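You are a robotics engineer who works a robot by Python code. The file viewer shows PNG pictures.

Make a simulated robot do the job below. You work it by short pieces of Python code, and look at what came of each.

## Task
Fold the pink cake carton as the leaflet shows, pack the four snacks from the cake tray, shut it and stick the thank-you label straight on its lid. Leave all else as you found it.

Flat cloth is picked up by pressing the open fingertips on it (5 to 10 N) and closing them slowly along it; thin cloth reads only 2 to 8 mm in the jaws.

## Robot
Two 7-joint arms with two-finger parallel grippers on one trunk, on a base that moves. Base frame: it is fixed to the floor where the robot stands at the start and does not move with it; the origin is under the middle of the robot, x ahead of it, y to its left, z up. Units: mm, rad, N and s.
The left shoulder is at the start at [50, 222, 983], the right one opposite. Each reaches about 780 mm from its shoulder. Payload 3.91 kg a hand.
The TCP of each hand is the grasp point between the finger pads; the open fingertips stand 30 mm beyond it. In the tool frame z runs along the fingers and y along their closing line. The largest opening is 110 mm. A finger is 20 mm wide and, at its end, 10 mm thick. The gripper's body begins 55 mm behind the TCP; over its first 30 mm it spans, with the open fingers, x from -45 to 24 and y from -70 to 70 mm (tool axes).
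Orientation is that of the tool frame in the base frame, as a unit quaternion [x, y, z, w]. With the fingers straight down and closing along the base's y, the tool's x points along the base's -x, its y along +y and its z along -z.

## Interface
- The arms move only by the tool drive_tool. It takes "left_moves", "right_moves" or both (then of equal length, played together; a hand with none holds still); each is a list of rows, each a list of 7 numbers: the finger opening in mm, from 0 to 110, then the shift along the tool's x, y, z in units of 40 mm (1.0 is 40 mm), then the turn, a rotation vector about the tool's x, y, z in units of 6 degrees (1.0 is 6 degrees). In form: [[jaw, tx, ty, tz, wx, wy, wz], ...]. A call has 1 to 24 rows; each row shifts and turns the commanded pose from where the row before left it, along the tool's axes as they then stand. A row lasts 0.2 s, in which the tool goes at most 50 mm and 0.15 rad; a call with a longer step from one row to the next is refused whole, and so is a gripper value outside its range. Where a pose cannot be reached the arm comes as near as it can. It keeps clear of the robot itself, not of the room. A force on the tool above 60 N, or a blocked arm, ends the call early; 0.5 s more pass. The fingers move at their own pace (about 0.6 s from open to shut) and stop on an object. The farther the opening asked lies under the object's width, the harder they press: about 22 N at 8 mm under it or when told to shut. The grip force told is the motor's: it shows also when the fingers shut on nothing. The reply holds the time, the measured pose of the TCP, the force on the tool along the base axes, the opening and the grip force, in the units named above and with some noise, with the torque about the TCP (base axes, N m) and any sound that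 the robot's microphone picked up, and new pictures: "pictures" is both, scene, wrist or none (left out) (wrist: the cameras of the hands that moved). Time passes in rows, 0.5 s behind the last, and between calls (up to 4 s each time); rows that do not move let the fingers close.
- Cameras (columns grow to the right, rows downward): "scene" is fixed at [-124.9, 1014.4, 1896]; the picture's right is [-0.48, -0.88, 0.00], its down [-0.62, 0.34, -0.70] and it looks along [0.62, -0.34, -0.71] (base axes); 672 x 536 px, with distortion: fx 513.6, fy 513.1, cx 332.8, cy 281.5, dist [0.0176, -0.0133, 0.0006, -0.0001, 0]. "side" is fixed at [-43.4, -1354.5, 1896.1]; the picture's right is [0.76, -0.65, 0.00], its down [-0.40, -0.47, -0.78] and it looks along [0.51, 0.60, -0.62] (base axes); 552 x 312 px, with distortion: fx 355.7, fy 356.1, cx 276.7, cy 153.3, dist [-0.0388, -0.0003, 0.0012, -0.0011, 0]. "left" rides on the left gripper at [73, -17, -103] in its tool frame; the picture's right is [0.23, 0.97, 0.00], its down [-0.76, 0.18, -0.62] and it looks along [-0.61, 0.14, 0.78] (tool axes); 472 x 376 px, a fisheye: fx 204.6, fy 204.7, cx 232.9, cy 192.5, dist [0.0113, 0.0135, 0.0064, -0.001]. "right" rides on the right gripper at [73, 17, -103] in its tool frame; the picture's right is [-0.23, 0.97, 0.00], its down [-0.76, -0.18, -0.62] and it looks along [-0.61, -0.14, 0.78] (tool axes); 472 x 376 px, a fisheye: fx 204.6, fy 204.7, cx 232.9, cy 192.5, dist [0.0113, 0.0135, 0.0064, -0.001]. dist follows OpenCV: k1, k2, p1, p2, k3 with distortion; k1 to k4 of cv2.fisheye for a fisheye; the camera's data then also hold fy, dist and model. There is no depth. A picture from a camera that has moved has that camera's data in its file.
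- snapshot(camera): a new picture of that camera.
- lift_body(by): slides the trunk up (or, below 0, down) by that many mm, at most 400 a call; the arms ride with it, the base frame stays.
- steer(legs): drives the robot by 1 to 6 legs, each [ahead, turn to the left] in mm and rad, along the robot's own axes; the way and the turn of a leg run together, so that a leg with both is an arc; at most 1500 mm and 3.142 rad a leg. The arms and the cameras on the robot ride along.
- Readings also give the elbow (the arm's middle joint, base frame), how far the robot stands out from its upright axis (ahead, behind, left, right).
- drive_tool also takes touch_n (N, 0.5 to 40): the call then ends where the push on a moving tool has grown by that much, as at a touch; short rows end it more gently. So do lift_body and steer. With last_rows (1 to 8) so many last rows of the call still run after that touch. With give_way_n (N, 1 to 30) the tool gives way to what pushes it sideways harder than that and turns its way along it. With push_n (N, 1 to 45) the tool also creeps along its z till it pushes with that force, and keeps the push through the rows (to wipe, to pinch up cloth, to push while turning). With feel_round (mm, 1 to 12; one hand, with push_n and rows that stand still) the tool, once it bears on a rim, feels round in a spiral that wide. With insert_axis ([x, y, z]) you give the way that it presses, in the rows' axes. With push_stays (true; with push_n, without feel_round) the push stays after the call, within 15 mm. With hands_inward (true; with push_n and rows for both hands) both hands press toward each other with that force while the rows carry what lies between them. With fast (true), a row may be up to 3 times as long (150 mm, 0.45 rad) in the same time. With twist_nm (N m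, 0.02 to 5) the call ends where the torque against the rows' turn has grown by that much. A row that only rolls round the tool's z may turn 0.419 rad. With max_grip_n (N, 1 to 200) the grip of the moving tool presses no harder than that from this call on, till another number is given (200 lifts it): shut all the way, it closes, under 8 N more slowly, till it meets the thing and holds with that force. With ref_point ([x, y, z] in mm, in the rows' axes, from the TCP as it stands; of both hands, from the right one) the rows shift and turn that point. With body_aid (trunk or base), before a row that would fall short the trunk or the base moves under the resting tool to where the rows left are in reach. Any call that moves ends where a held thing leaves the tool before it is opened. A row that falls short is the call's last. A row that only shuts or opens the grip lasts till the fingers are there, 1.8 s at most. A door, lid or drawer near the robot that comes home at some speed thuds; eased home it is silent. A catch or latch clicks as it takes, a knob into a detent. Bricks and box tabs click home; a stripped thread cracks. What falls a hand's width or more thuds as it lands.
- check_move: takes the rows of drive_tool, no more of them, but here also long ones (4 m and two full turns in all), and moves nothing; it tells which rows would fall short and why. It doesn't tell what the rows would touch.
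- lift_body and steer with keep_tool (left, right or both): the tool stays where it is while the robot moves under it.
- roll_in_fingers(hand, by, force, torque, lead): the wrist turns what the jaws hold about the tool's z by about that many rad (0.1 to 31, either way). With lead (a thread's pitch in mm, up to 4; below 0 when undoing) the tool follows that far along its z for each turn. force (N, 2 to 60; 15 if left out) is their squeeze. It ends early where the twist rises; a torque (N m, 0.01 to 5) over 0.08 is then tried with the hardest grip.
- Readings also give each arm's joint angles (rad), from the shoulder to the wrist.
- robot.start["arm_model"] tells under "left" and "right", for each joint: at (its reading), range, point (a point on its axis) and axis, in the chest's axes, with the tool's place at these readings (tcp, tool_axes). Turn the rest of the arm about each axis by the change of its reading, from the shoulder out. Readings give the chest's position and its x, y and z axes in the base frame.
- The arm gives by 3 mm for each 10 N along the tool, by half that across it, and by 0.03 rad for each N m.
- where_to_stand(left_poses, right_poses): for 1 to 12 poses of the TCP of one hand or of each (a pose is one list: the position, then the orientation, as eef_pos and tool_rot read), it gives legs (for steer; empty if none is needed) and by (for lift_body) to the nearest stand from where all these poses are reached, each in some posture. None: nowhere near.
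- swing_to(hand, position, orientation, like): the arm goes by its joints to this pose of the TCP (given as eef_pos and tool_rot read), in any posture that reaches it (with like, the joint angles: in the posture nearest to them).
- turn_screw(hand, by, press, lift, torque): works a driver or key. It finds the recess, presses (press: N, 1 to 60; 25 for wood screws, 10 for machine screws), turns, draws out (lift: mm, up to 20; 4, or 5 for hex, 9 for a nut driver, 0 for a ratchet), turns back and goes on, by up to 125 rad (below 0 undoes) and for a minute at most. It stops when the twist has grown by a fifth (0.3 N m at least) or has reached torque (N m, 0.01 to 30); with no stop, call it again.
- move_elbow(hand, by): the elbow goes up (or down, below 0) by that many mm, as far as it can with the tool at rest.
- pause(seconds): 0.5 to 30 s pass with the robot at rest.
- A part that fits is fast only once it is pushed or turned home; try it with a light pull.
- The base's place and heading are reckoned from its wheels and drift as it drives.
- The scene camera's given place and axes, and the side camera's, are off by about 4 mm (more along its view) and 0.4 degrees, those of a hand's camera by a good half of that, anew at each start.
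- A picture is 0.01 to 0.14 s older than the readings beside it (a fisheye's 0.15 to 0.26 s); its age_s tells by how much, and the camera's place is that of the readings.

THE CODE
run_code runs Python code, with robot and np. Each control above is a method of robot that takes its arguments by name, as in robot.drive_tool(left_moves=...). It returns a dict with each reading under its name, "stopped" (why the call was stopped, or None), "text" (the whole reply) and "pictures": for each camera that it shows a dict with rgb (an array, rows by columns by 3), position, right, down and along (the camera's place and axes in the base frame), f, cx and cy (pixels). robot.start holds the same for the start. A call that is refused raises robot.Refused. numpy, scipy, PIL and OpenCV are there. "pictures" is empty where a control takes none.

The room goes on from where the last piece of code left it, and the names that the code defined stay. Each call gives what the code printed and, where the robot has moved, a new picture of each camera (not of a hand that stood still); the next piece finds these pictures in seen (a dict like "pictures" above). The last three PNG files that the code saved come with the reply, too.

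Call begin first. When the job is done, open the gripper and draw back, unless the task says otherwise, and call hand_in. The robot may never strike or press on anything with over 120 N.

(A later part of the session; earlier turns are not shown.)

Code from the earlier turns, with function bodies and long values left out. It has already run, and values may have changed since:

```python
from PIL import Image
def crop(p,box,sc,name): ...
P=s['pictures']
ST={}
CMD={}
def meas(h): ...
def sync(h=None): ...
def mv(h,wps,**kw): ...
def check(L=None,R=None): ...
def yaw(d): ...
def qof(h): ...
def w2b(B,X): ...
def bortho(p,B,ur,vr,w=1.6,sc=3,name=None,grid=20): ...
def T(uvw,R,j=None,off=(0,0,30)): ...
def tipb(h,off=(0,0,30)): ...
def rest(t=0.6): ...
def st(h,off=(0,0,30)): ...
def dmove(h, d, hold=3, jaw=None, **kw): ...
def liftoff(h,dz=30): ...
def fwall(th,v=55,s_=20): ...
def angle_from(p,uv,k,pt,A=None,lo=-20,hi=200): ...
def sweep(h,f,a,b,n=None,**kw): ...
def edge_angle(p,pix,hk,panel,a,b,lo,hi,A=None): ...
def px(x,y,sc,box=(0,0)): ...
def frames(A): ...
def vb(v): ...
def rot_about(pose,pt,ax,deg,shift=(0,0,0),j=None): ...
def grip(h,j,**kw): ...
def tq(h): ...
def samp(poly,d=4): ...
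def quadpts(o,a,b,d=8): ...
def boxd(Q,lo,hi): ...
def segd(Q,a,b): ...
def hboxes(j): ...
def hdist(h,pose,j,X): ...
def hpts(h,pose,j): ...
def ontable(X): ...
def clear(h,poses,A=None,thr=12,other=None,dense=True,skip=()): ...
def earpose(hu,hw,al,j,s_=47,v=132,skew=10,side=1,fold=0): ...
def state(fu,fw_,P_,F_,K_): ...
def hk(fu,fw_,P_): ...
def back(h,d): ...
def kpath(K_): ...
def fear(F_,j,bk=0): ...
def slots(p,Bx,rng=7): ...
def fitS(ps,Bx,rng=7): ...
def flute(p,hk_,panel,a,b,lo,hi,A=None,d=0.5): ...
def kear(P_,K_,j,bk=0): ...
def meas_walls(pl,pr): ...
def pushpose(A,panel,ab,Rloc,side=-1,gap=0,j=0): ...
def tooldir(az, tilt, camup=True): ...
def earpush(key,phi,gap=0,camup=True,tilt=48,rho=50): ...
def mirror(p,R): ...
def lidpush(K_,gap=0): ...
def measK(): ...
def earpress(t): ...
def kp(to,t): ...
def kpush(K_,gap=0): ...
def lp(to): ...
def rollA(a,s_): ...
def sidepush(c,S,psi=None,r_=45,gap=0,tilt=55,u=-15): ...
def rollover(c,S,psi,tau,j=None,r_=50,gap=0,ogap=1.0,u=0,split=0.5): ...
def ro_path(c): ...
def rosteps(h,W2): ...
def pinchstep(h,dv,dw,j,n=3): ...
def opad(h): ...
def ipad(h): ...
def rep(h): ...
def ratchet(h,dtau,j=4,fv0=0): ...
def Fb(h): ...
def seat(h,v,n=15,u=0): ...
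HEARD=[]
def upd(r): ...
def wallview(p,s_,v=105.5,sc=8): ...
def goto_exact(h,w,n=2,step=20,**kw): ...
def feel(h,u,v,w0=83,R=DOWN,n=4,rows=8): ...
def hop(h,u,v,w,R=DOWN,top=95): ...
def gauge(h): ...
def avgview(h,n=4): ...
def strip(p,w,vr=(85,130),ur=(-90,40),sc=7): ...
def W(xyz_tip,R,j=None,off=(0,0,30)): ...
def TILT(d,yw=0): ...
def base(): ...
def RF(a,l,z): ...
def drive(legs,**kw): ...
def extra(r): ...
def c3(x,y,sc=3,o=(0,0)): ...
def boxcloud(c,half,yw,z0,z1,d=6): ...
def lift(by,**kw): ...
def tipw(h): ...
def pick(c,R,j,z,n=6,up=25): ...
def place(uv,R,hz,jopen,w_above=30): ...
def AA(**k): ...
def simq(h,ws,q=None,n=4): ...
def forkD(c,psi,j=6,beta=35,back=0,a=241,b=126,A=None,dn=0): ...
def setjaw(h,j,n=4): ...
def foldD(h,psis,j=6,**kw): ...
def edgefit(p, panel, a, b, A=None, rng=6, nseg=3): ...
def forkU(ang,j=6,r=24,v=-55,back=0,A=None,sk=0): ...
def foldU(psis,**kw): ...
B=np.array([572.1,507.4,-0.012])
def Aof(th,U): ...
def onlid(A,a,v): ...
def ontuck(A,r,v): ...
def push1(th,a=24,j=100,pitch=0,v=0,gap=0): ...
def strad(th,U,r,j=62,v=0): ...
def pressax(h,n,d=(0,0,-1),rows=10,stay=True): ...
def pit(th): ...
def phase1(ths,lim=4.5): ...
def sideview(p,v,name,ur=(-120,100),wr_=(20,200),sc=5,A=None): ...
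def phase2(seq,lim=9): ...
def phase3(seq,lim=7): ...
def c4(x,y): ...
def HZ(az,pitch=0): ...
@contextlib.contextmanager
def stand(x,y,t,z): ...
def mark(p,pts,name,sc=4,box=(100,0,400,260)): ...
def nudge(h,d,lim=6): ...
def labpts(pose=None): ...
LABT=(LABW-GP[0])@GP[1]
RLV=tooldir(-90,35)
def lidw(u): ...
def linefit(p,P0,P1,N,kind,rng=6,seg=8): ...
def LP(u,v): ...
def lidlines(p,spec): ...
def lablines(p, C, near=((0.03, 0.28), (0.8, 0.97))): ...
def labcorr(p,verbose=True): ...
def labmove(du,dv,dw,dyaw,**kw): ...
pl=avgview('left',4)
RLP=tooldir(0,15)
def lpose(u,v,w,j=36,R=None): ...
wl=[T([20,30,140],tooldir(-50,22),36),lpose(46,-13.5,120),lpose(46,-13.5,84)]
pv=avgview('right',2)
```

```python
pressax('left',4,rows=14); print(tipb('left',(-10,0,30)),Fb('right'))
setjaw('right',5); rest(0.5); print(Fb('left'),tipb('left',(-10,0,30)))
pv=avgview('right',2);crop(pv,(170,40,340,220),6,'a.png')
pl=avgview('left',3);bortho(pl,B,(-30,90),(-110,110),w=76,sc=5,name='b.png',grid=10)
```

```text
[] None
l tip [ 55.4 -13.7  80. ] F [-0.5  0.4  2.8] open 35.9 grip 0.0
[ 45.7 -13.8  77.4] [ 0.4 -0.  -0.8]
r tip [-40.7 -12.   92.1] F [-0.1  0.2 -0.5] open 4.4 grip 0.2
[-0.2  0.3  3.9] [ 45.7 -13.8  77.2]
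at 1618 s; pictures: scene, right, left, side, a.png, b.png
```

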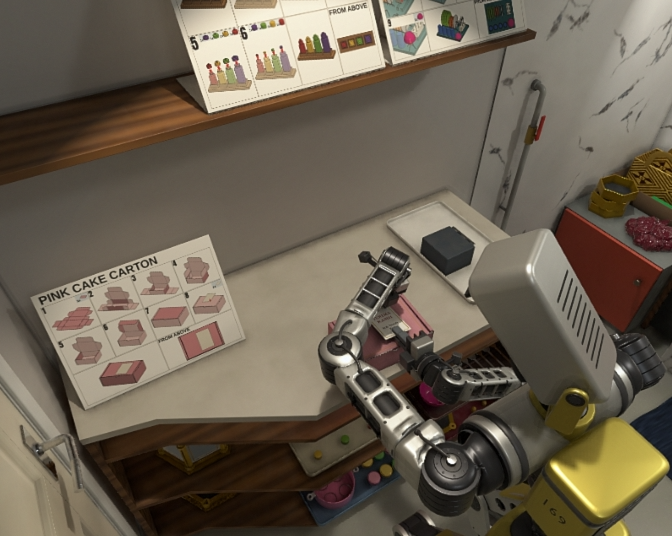

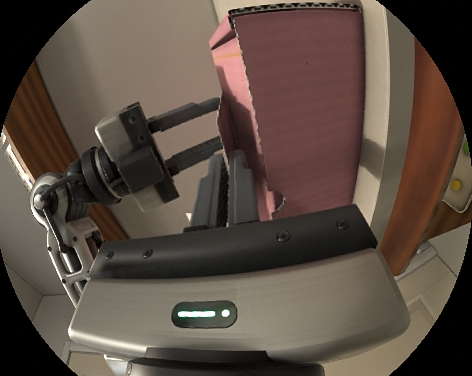

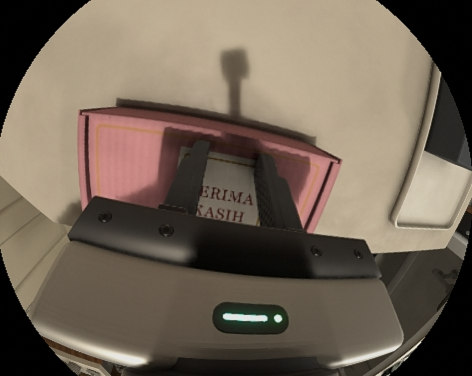

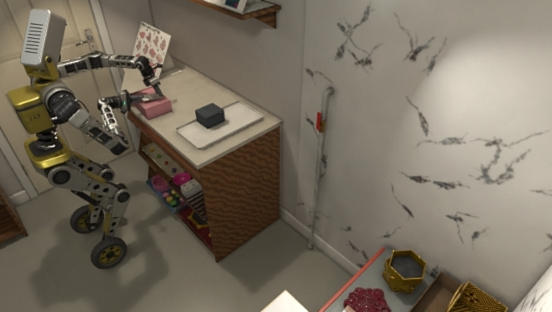

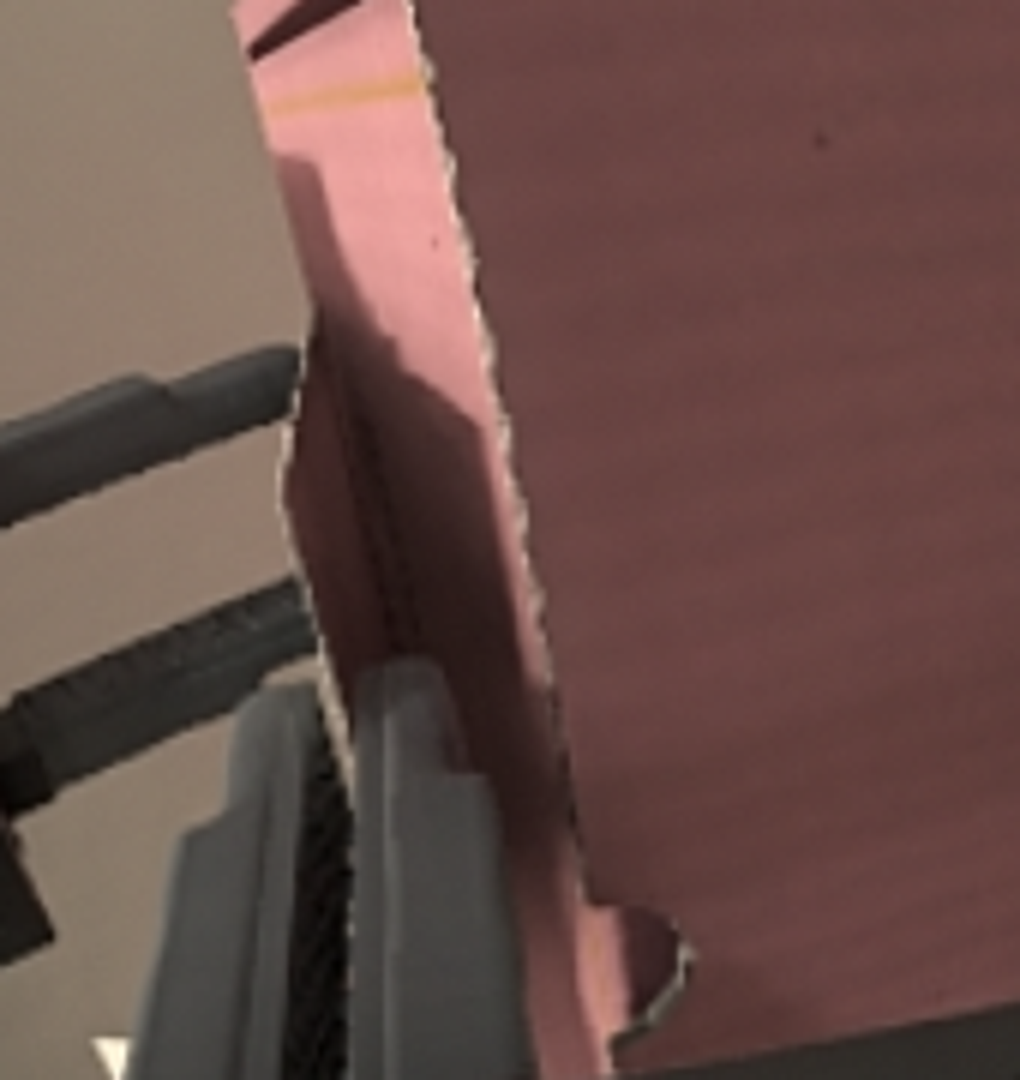

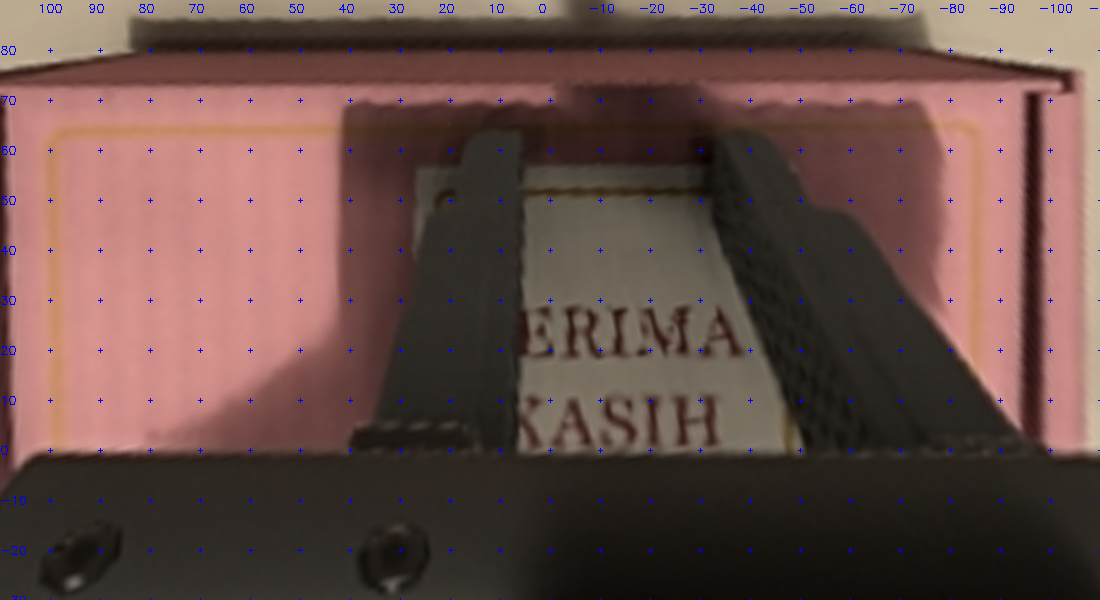

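```python
sync('right')
p,R=CMD['right']
mv('right',[(p+vb([-4,0,-3]),R,5),(p+vb([-14,0,-3.5]),R,5),(p+vb([-26,0,-2]),R,5)],step=1.5,quiet=True,soft=True); rest(1.0)
st('right');print(Fb('left'),tipb('left',(-10,0,30)))
mv('right',[(p+vb([-45,0,12]),R,5)],step=6,quiet=True)
pv=avgview('right',2);crop(pv,(170,40,340,220),6,'a.png')
pl=avgview('left',3);bortho(pl,B,(-30,90),(-110,110),w=75,sc=5,name='b.png',grid=10); print(HEARD)
```

```text
r tip [-65.7 -12.8  90.6] F [ 0.  -0.   0.2] open 4.3 grip 0.1
[0.2 0.1 4.3] [ 44.2 -14.   75.3]
[(1010.9, 'heard: click, click')]
at 1626 s; pictures: scene, right, side, a.png, b.png
```

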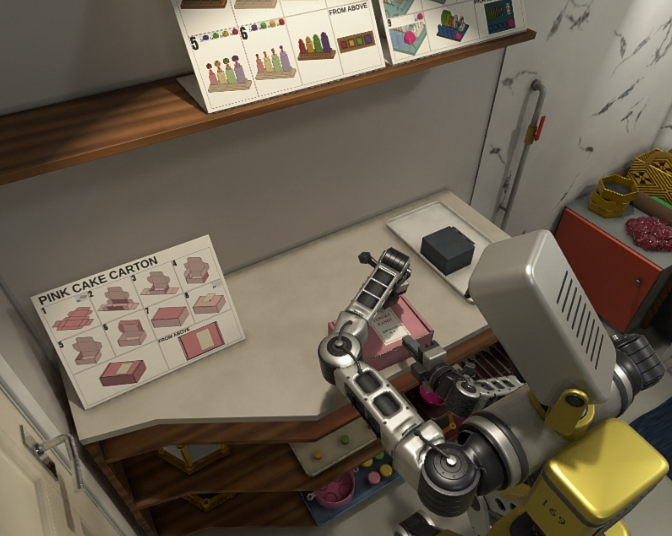

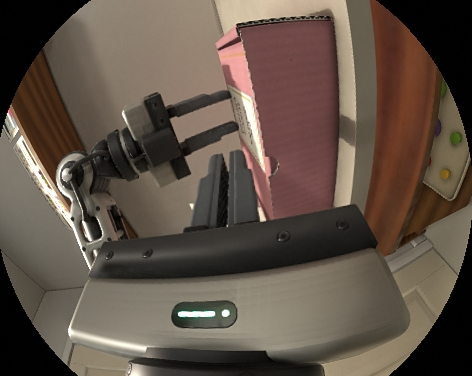

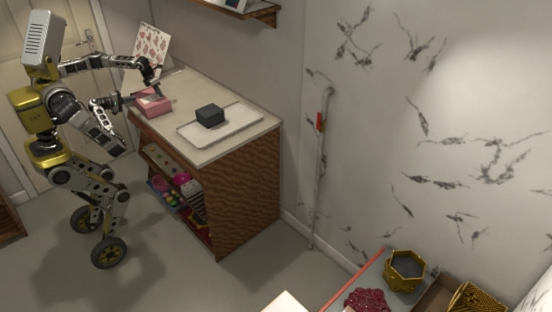

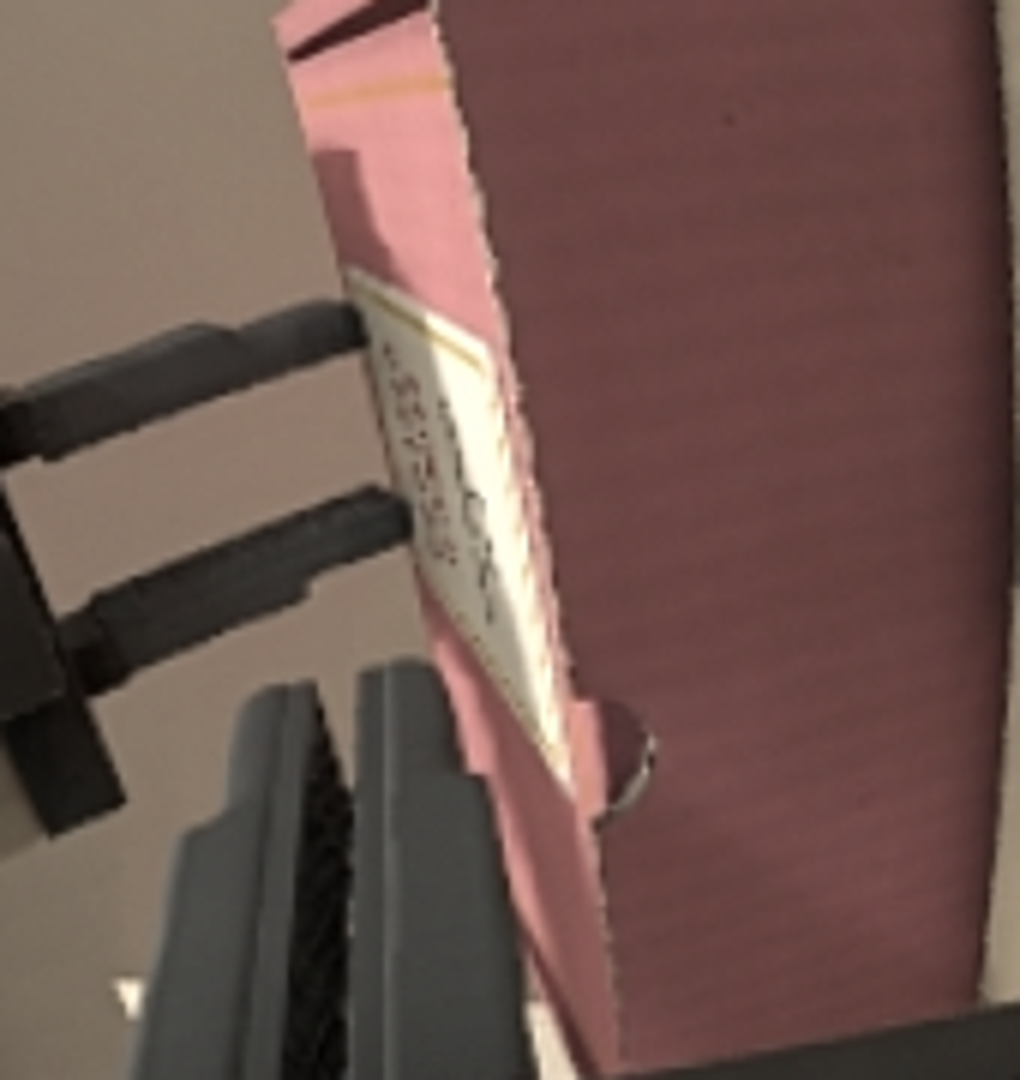

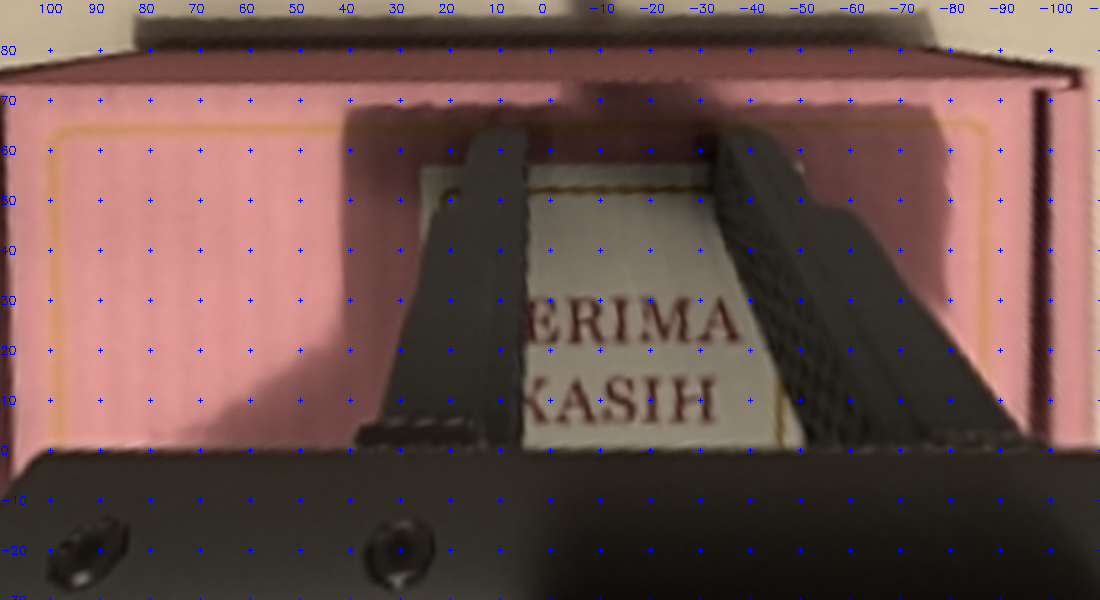

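```python
pressax('left',10,rows=12,stay=False); liftoff('left',25)
mv('right',[T([-100,-120,140],HZ(10,10),60)],quiet=True,step=15)
mv('left',[T([20,30,140],tooldir(-50,22),110),T([5,45,118],RLV,110)],quiet=True)
pl=avgview('left',4)
def labcheck(p):
    lid=lidlines(p,{'b':((62.5,-80),(62.5,90)),'f':((-66.3,-80),(-66.3,92)),'l':((-55,98.7),(55,98.7)),'r':((-55,-87),(57,-87))})
    C=np.array([LP(-59,25),LP(-59,-51.5),LP(55.5,-51.5),LP(55.5,25)])+[0,0,0.3]; lab=lablines(p,C)
    q0,q1,sd=linefit(p,C[0]*0.95+C[1]*0.05,C[1]*0.95+C[0]*0.05,vb([-1,0,0]),'step',4);fr=w2b(B,(q0+q1)/2)
    a=np.mean([lid[k][1] for k in 'bflr']);t=np.radians(a)
    uc=np.mean([lid[k][0][0]+t*(lid[k][0][1]+13.3) for k in 'bf']);vc=np.mean([lid[k][0][1]-t*lid[k][0][0] for k in 'lr'])
    la=np.mean([lab[k][1] for k in lab]);lv=np.mean([lab[k,kd][0][1] for k in 'lr' for kd in ('step','gold')]);lu=(lab['b','step'][0][0]+fr[0])/2
    print('label rel. lid centre: u %.2f v %.2f angle %.2f  length %.1f'%(lu-uc,lv-vc,la-a,lab['b','step'][0][0]-fr[0]))
labcheck(pl); bortho(pl,B,(-95,95),(-130,130),w=74,sc=5,name='a.png',grid=0)
```

```text
[] None
l tip [ 54.  -14.1  77.8] F [-0.2  1.   9.4] open 36.0 grip 0.5
Traceback (most recent call last):
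  File "code180", line 2, in <module>
    mv('right',[T([-100,-120,140],HZ(10,10),60)],quiet=True,step=15)
    ~~^^^^^^^^^^^^^^^^^^^^^^^^^^^^^^^^^^^^^^^^^^^^^^^^^^^^^^^^^^^^^^
  File "code6", line 75, in mv
    def mv(h,wps,**kw): return move(**{h[0].upper():wps},**kw)
                               ~~~~^^^^^^^^^^^^^^^^^^^^^^^^^^^
  File "code12", line 17, in move
    if 'every row is in reach' not in c: raise Short('precheck: '+c)
                                         ^^^^^^^^^^^^^^^^^^^^^^^^^^^
Short: precheck: right hand would fall short: row 8 (row 8: joint 4 at its end (1 is at the shoulder); short by 14.0 mm and 0.017 rad; the last pose is in reach with the trunk moved by 50.0 mm; with body_aid the robot looks for a place from which the rows are in reach)
at 1630 s; pictures: scene, left, side
```

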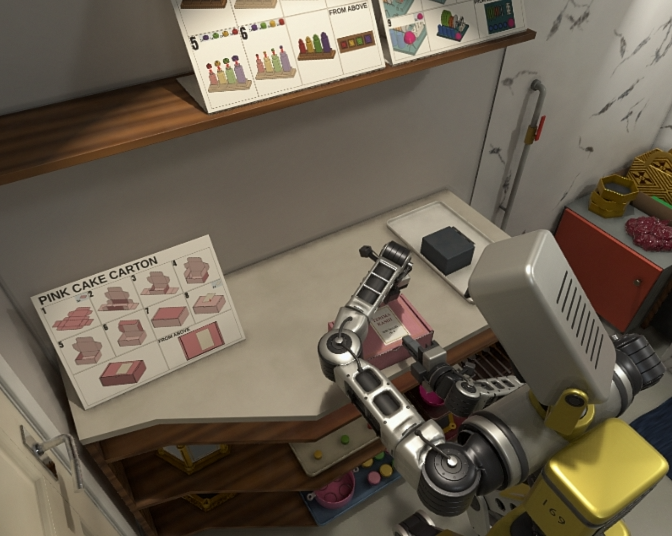

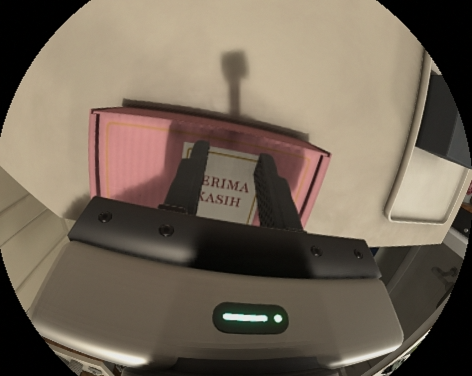

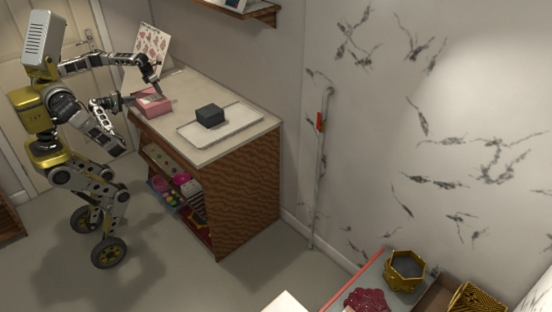

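```python
wr=[T([-75,-100,112],HZ(0,10),60),T([-50,-230,115],HZ(-5,10),60)]
clear('right',wr,thr=25,other=True);check(None,wr);mv('right',wr,quiet=True,step=15)
mv('left',[T([20,30,140],tooldir(-50,22),110),T([5,45,118],RLV,110)],quiet=True)
pl=avgview('left',4)
def labcheck(p):
    lid=lidlines(p,{'b':((62.5,-80),(62.5,90)),'f':((-66.3,-80),(-66.3,92)),'l':((-55,98.7),(55,98.7)),'r':((-55,-87),(57,-87))})
    C=np.array([LP(-59,25),LP(-59,-51.5),LP(55.5,-51.5),LP(55.5,25)])+[0,0,0.3]; lab=lablines(p,C)
    q0,q1,sd=linefit(p,C[0]*0.95+C[1]*0.05,C[1]*0.95+C[0]*0.05,vb([-1,0,0]),'step',4);fr=w2b(B,(q0+q1)/2)
    a=np.mean([lid[k][1] for k in 'bflr']);t=np.radians(a)
    uc=np.mean([lid[k][0][0]+t*(lid[k][0][1]+13.3) for k in 'bf']);vc=np.mean([lid[k][0][1]-t*lid[k][0][0] for k in 'lr'])
    la=np.mean([lab[k][1] for k in lab]);lv=np.mean([lab[k,kd][0][1] for k in 'lr' for kd in ('step','gold')]);lu=(lab['b','step'][0][0]+fr[0])/2
    print('label rel. lid centre: u %.2f v %.2f angle %.2f  length %.1f'%(lu-uc,lv-vc,la-a,lab['b','step'][0][0]-fr[0]))
labcheck(pl); bortho(pl,B,(-95,95),(-130,130),w=74,sc=5,name='a.png',grid=0)
```

```text
right clear: f+-F 0.5 @1 | f+-D 9.2 @1 | f+-U 9.4 @1 | f+-FR 1.3 @1 | f+-SR 2.6 @1 | f+-MR 6.0 @1 | f+-IR 6.7 @1 | f+-DR 13.7 @1
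every row is in reach
lid b [63.  5.] ang 0.36 sd 0.06
lid f [-65.   6.] ang 0.36 sd 0.03
lid l [ 0.  97.5] ang 0.43 sd 0.05
lid r [  1.  -87.6] ang 0.52 sd 0.06
label l step [-1.8 24.2 73.8] ang 0.36 sd 0.06
label l gold [-1.8 19.6 73.8] ang 0.37 sd 0.02
label r step [ -1.8 -51.5  73.8] ang 0.46 sd 0.05
label r gold [ -1.8 -47.1  73.8] ang 0.46 sd 0.05
label b step [ 55.6 -13.2  75.8] ang 0.18 sd 0.04
label b gold [ 50.5 -13.2  75.6] ang 0.20 sd 0.01
label rel. lid centre: u -0.36 v -18.66 angle -0.08  length 113.6
at 1638 s; pictures: scene, right, left, side, a.png
```

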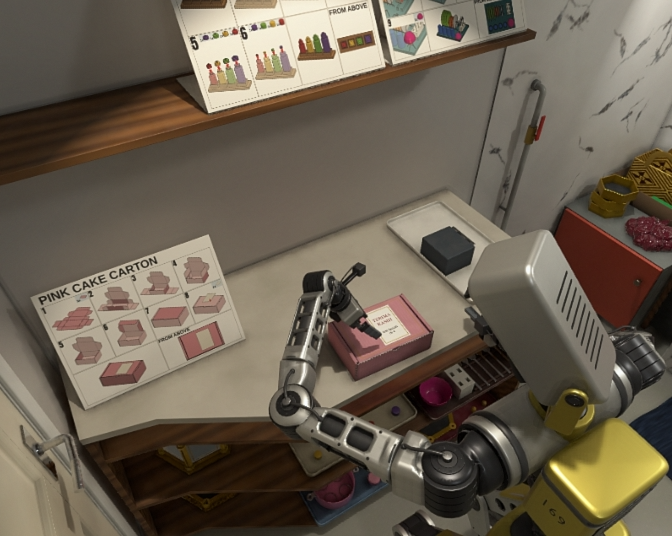

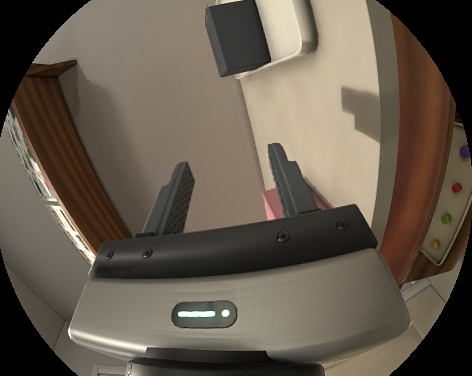

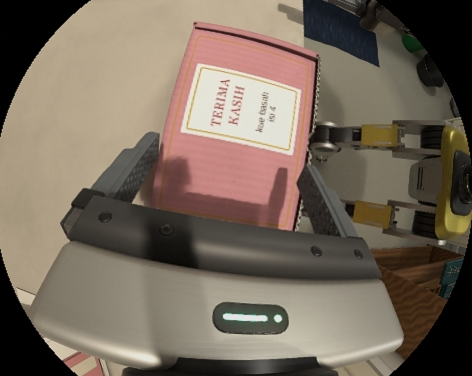

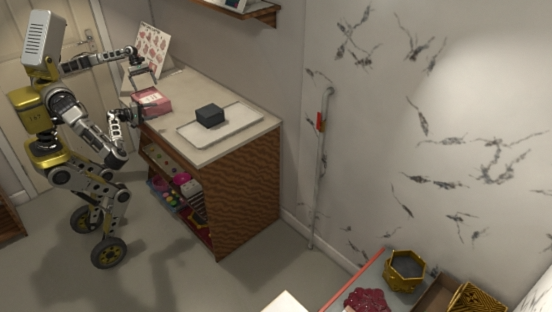

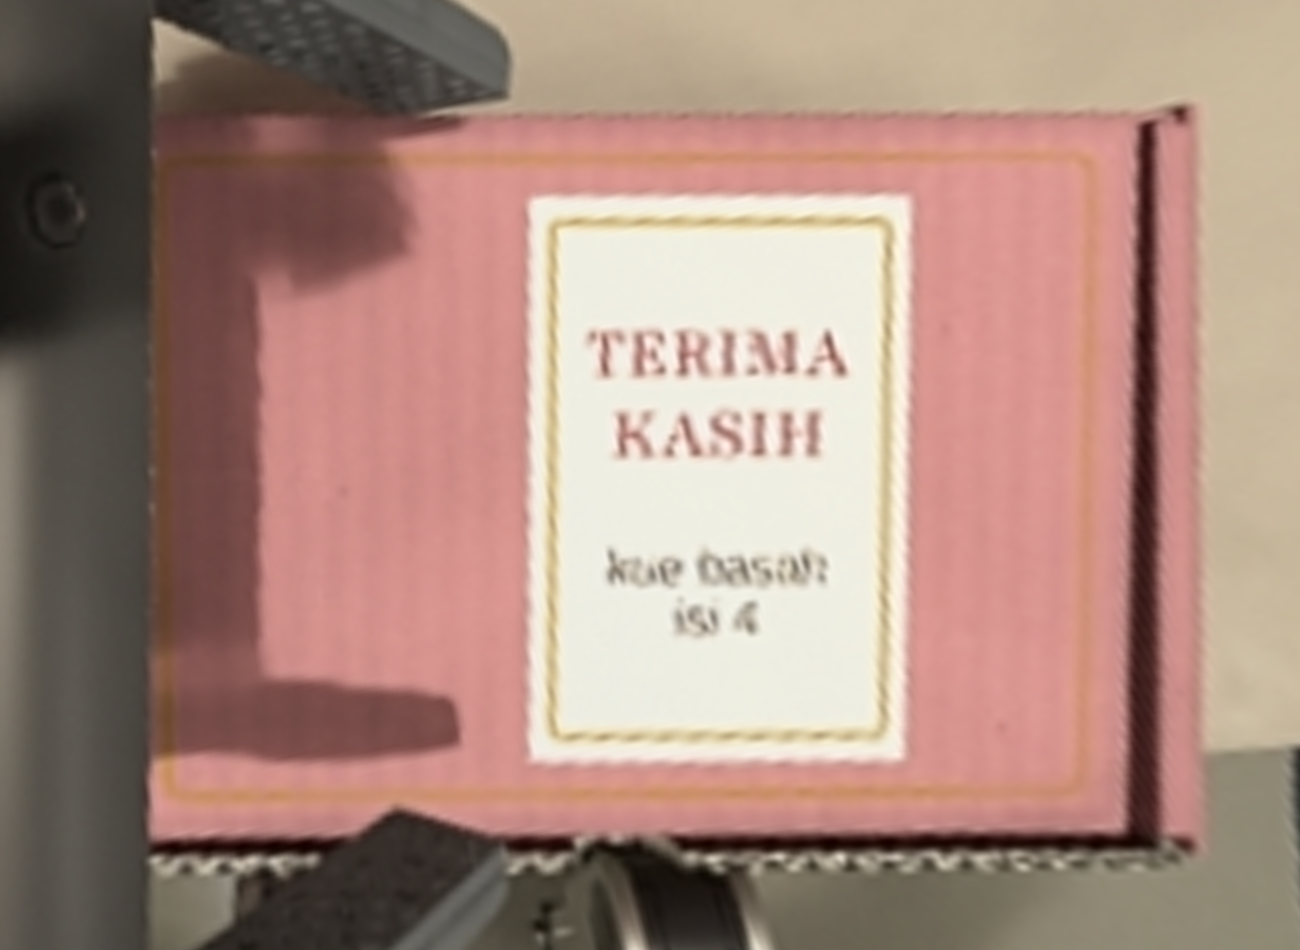

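```python
RF_=tooldir(0,2)
def dab(u,v,j,n=10):
    w0=float(lidw(u))
    mv('left',[T([u,v,w0+9],RF_,j),(None,None)],quiet=True,step=12); rest(0.5); sync('left')
    mv('left',[T([u,v,w0+3],RF_,j)],quiet=True,step=3)
    r=upd(robot.drive_tool(left_moves=[[j,0,0,0,0,0,0]]*12,push_n=n)); sync('left')
    print((u,j),tipb('left'),Fb('left'),r['stopped'] or '')
    dmove('left',[0,0,12],hold=0); rest(0.5); sync('left')
wl=[T([0,10,130],tooldir(-45,15),50),T([0,-13.5,100],RF_,50)]
check(wl+[T([44,-13.5,75],RF_,50),T([-47,-13.5,72],RF_,50)],None); mv('left',wl,quiet=True)
dab(0,-13.5,0)
for u in (-46,-23,0,22,43): dab(u,-13.5,52)
for u in (43,22,-23,-46): dab(u,-13.5,10)
print(HEARD)
```

```text
every row is in reach
(0, 0) [  0.6 -13.   73.3] [-0.7  1.   8.9] 
(-46, 52) [-45.1 -12.4  71.8] [-1.3  0.1  8.8] 
(-23, 52) [-21.  -13.6  72.3] [-0.7  0.6  8.9] 
(0, 52) [ -0.1 -12.7  73.1] [-0.9  0.9  8.9] 
(22, 52) [ 22.3 -14.6  73.7] [-0.5  0.4  9. ] 
(43, 52) [ 42.9 -13.8  73.5] [0.2 0.5 8.8] 
(43, 10) [ 44.3 -13.6  74.8] [0.3 0.7 8.7] 
(22, 10) [ 21.4 -14.6  74.1] [-0.5  1.   8.9] 
(-23, 10) [-22.9 -15.1  71.8] [-0.7  0.7  9. ] 
(-46, 10) [-48.7 -12.9  72.4] [-0.6  1.   9. ] 
[(1010.9, 'heard: click, click')]
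at 1701 s; pictures: scene, left, side
```

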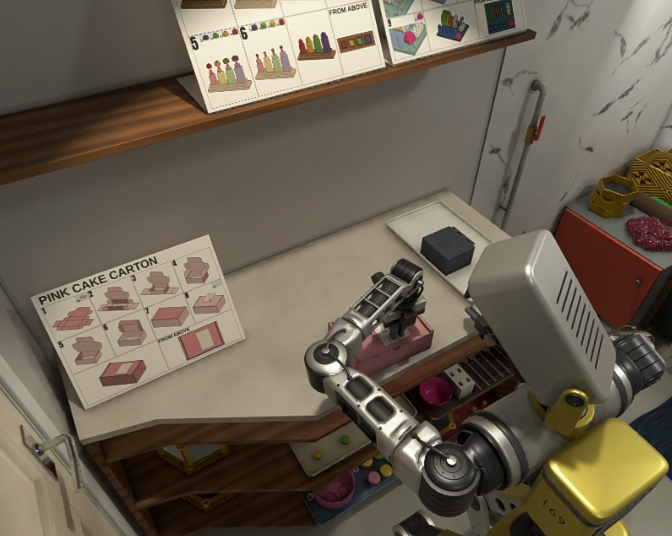

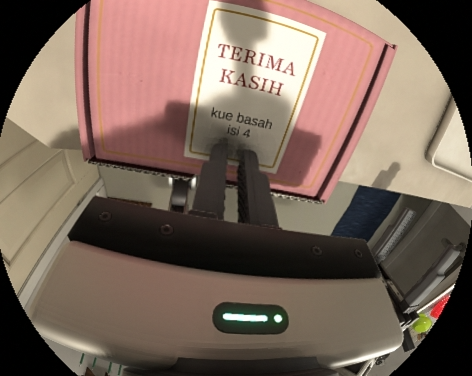

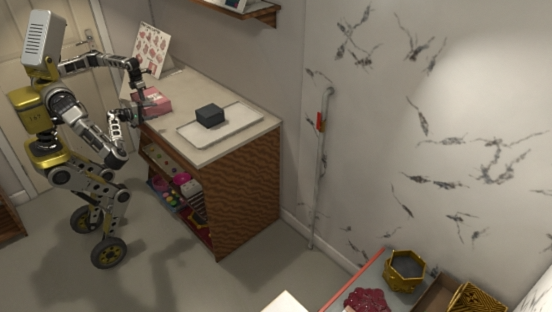

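```python
mv('left',[T([-20,-13.5,84],RF_,30),(None,None)],quiet=True,step=12); rest(0.5); sync('left')
mv('left',[T([-20,-13.5,75],RF_,30)],quiet=True,step=3)
r=upd(robot.drive_tool(left_moves=[[30,0,0,0,0,0,0]]*8,push_n=6)); print(tipb('left'),Fb('left'))
r=upd(robot.drive_tool(left_moves=[[30,0.025,0,0,0,0,0]]*6+[[30,0,0,0,0,0,0]]*2,push_n=6)); sync('left'); print(tipb('left'),Fb('left'),r['stopped'])
liftoff('left',25)
mv('left',[T([0,20,135],tooldir(-50,22),110),T([5,45,118],RLV,110)],quiet=True)
pl=avgview('left',4);labcheck(pl)
```

```text
[-20.5 -13.6  74.2] [-0.2  0.2  5.1]
[-15.3 -14.9  72.9] [-3.8  0.8  6.2] None
lid b [66.  5.] ang 0.41 sd 0.06
lid f [-62.4   6. ] ang 0.29 sd 0.05
lid l [ 0.  98.1] ang 0.67 sd 0.06
lid r [  1.  -87.2] ang 0.60 sd 0.05
label l step [-1.8 24.6 73.8] ang 0.50 sd 0.03
label l gold [-1.8 20.1 73.8] ang 0.56 sd 0.05
label r step [ -1.8 -51.1  73.8] ang 0.56 sd 0.05
label r gold [ -1.8 -46.7  73.8] ang 0.47 sd 0.07
label b step [ 58.5 -13.2  75.8] ang 0.19 sd 0.03
label b gold [ 53.4 -13.2  75.7] ang 0.21 sd 0.01
label rel. lid centre: u -0.64 v -18.74 angle -0.08  length 114.2
at 1712 s; pictures: scene, left, side
```

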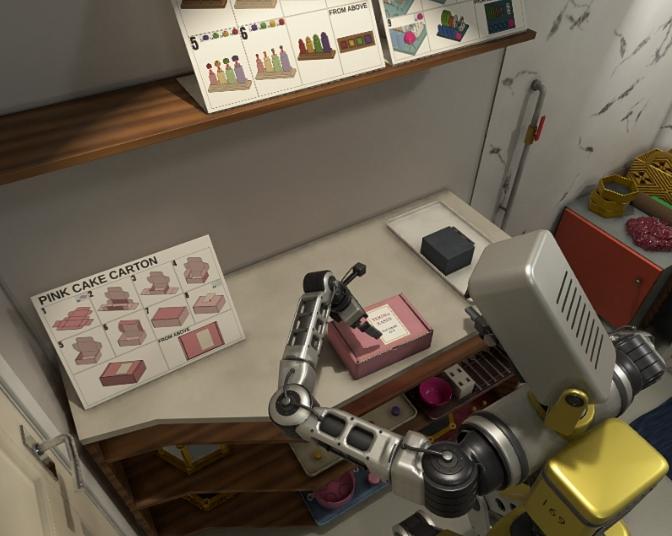

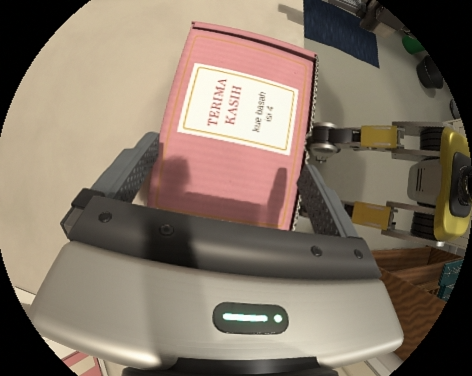

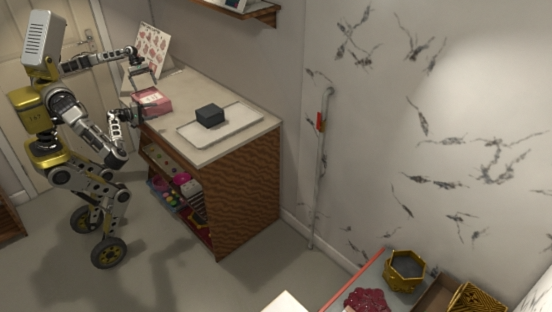

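```python
B=B+np.array([3,0.3,0])
mv('left',wl,quiet=True)
for u,j in ((0,20),(42,46),(-45,46)): dab(u,-13.5,j,n=16)
mv('left',[T([0,20,135],tooldir(-50,22),110),T([5,45,118],RLV,110)],quiet=True)
B=B-np.array([0.0,0,0]); pl=avgview('left',4)
B0=B.copy(); labcheck(pl); bortho(pl,B,(-95,95),(-130,130),w=74,sc=5,name='a.png',grid=0)
```

```text
(0, 20) [  0.3 -12.5  72.7] [-1.1  1.6 14.3] 
(42, 46) [ 42.9 -13.9  74.3] [-0.3  1.2 14.3] 
(-45, 46) [-44.  -11.8  72.1] [-1.9  2.2 13.8] 
lid b [63.3  5. ] ang 0.49 sd 0.05
lid f [-65.6   6. ] ang 0.52 sd 0.03
lid l [ 0. 98.] ang 0.45 sd 0.09
lid r [  1.  -88.6] ang 0.62 sd 0.06
label l step [-1.8 24.  73.8] ang 0.45 sd 0.04
label l gold [-1.8 19.4 73.8] ang 0.47 sd 0.02
label r step [ -1.8 -52.2  73.8] ang 0.60 sd 0.04
label r gold [ -1.8 -47.9  73.8] ang 0.56 sd 0.05
label b step [ 55.9 -13.2  75.8] ang 0.34 sd 0.03
label b gold [ 50.7 -13.2  75.6] ang 0.35 sd 0.01
label rel. lid centre: u -0.36 v -18.86 angle -0.06  length 114.5
at 1739 s; pictures: scene, left, side, a.png
```

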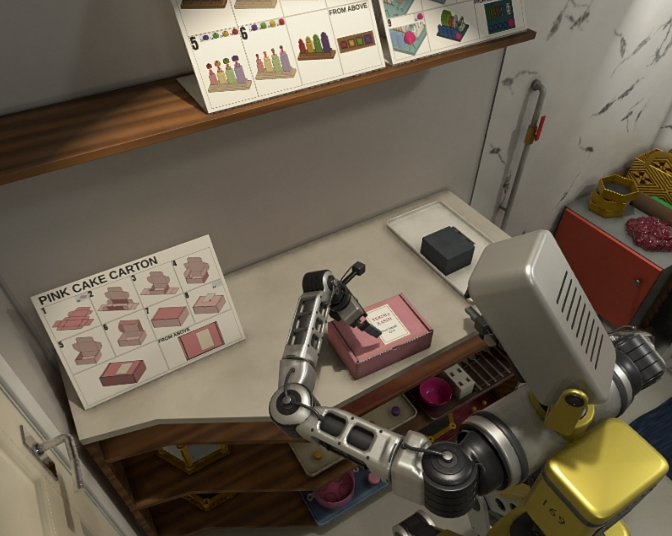

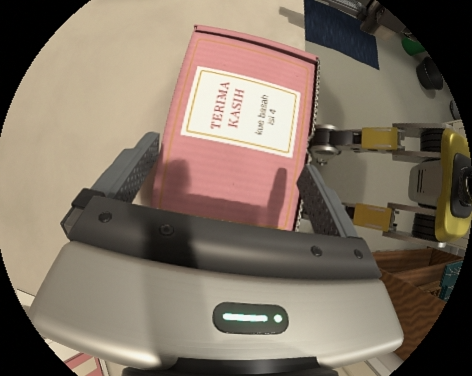

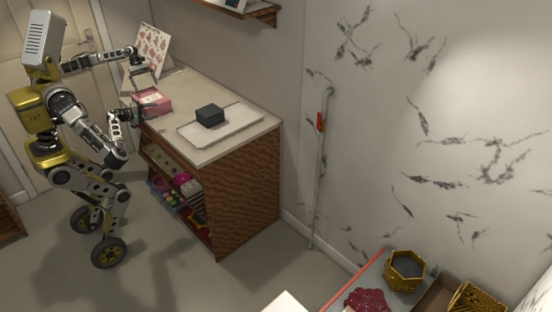

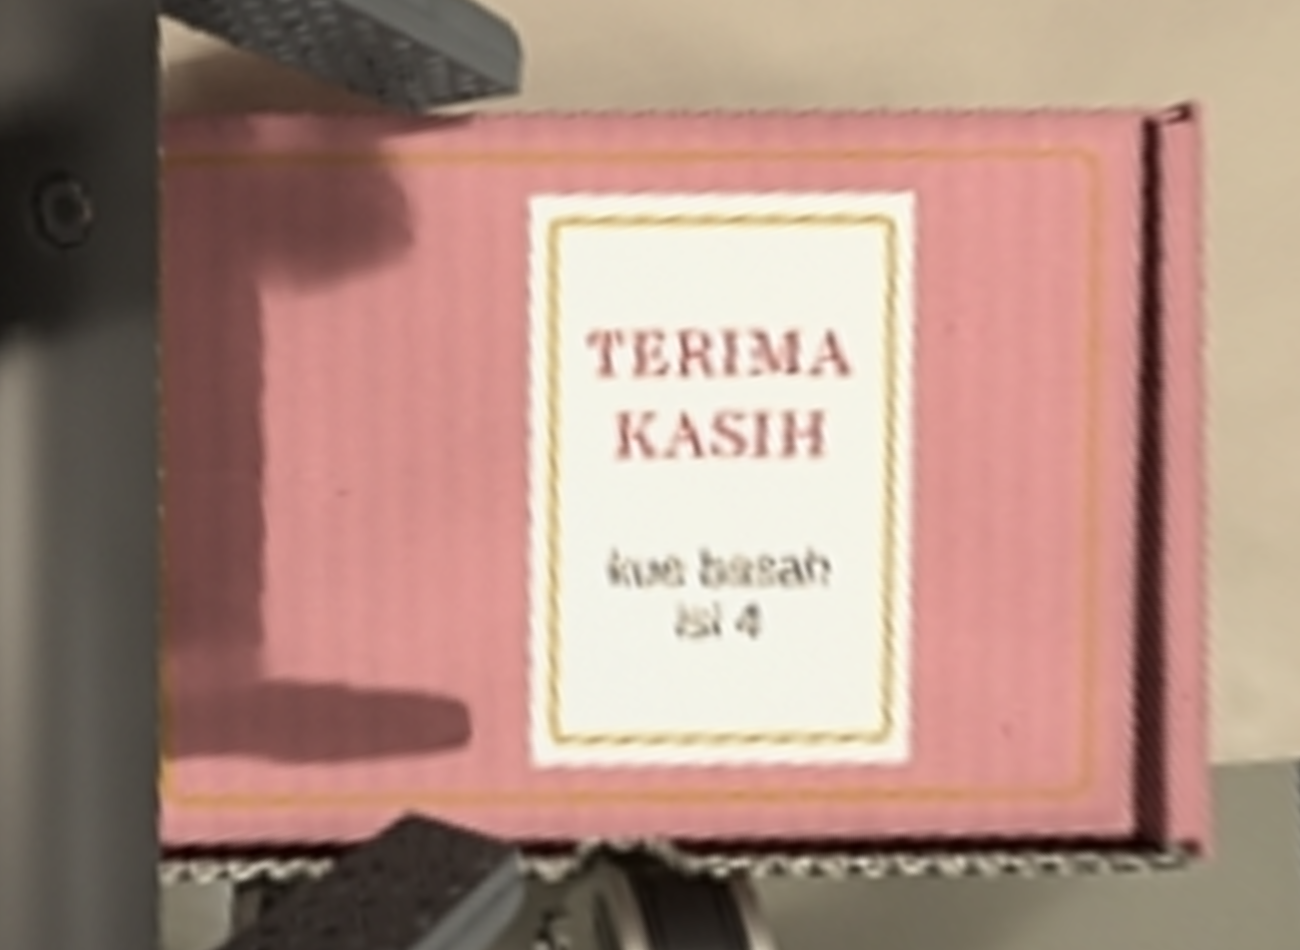

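```python
mv('left',[T([-30,120,190],RLV,110)],quiet=True)
rest(25)
pl2=avgview('left',3); crop(pl2,(100,0,400,230),4,'a.png')
wl=[T([-140,230,210],tooldir(-60,25),110)]; clear('left',wl,thr=30,other=True); mv('left',wl,quiet=True)
lift(40); setjaw('right',100)
drive([[-170,0]])
sc=robot.snapshot(camera='scene')['pictures']['scene']['rgb']; s0=P['scene']['rgb']
d=np.abs(sc.astype(int)-s0.astype(int)).sum(2)
Image.fromarray(np.hstack([s0,sc])).save('b.png'); Image.fromarray(np.clip(d*2,0,255).astype(np.uint8)).resize((1008,804)).save('c.png'); print(HEARD)
```

```text
left clear: ok
[] None [63.1, 467.0, 1130.7]
r tip [ -51.5 -230.   155.8] F [ 0.1  0.1 -0.1] open 100.1 grip 0.1
[] None [-108.5  458.2    0.1] [459.0, 293.0, 572.0, 513.0]
[(1010.9, 'heard: click, click')]
at 1771 s; pictures: scene, right, left, side, a.png, b.png, c.png
```

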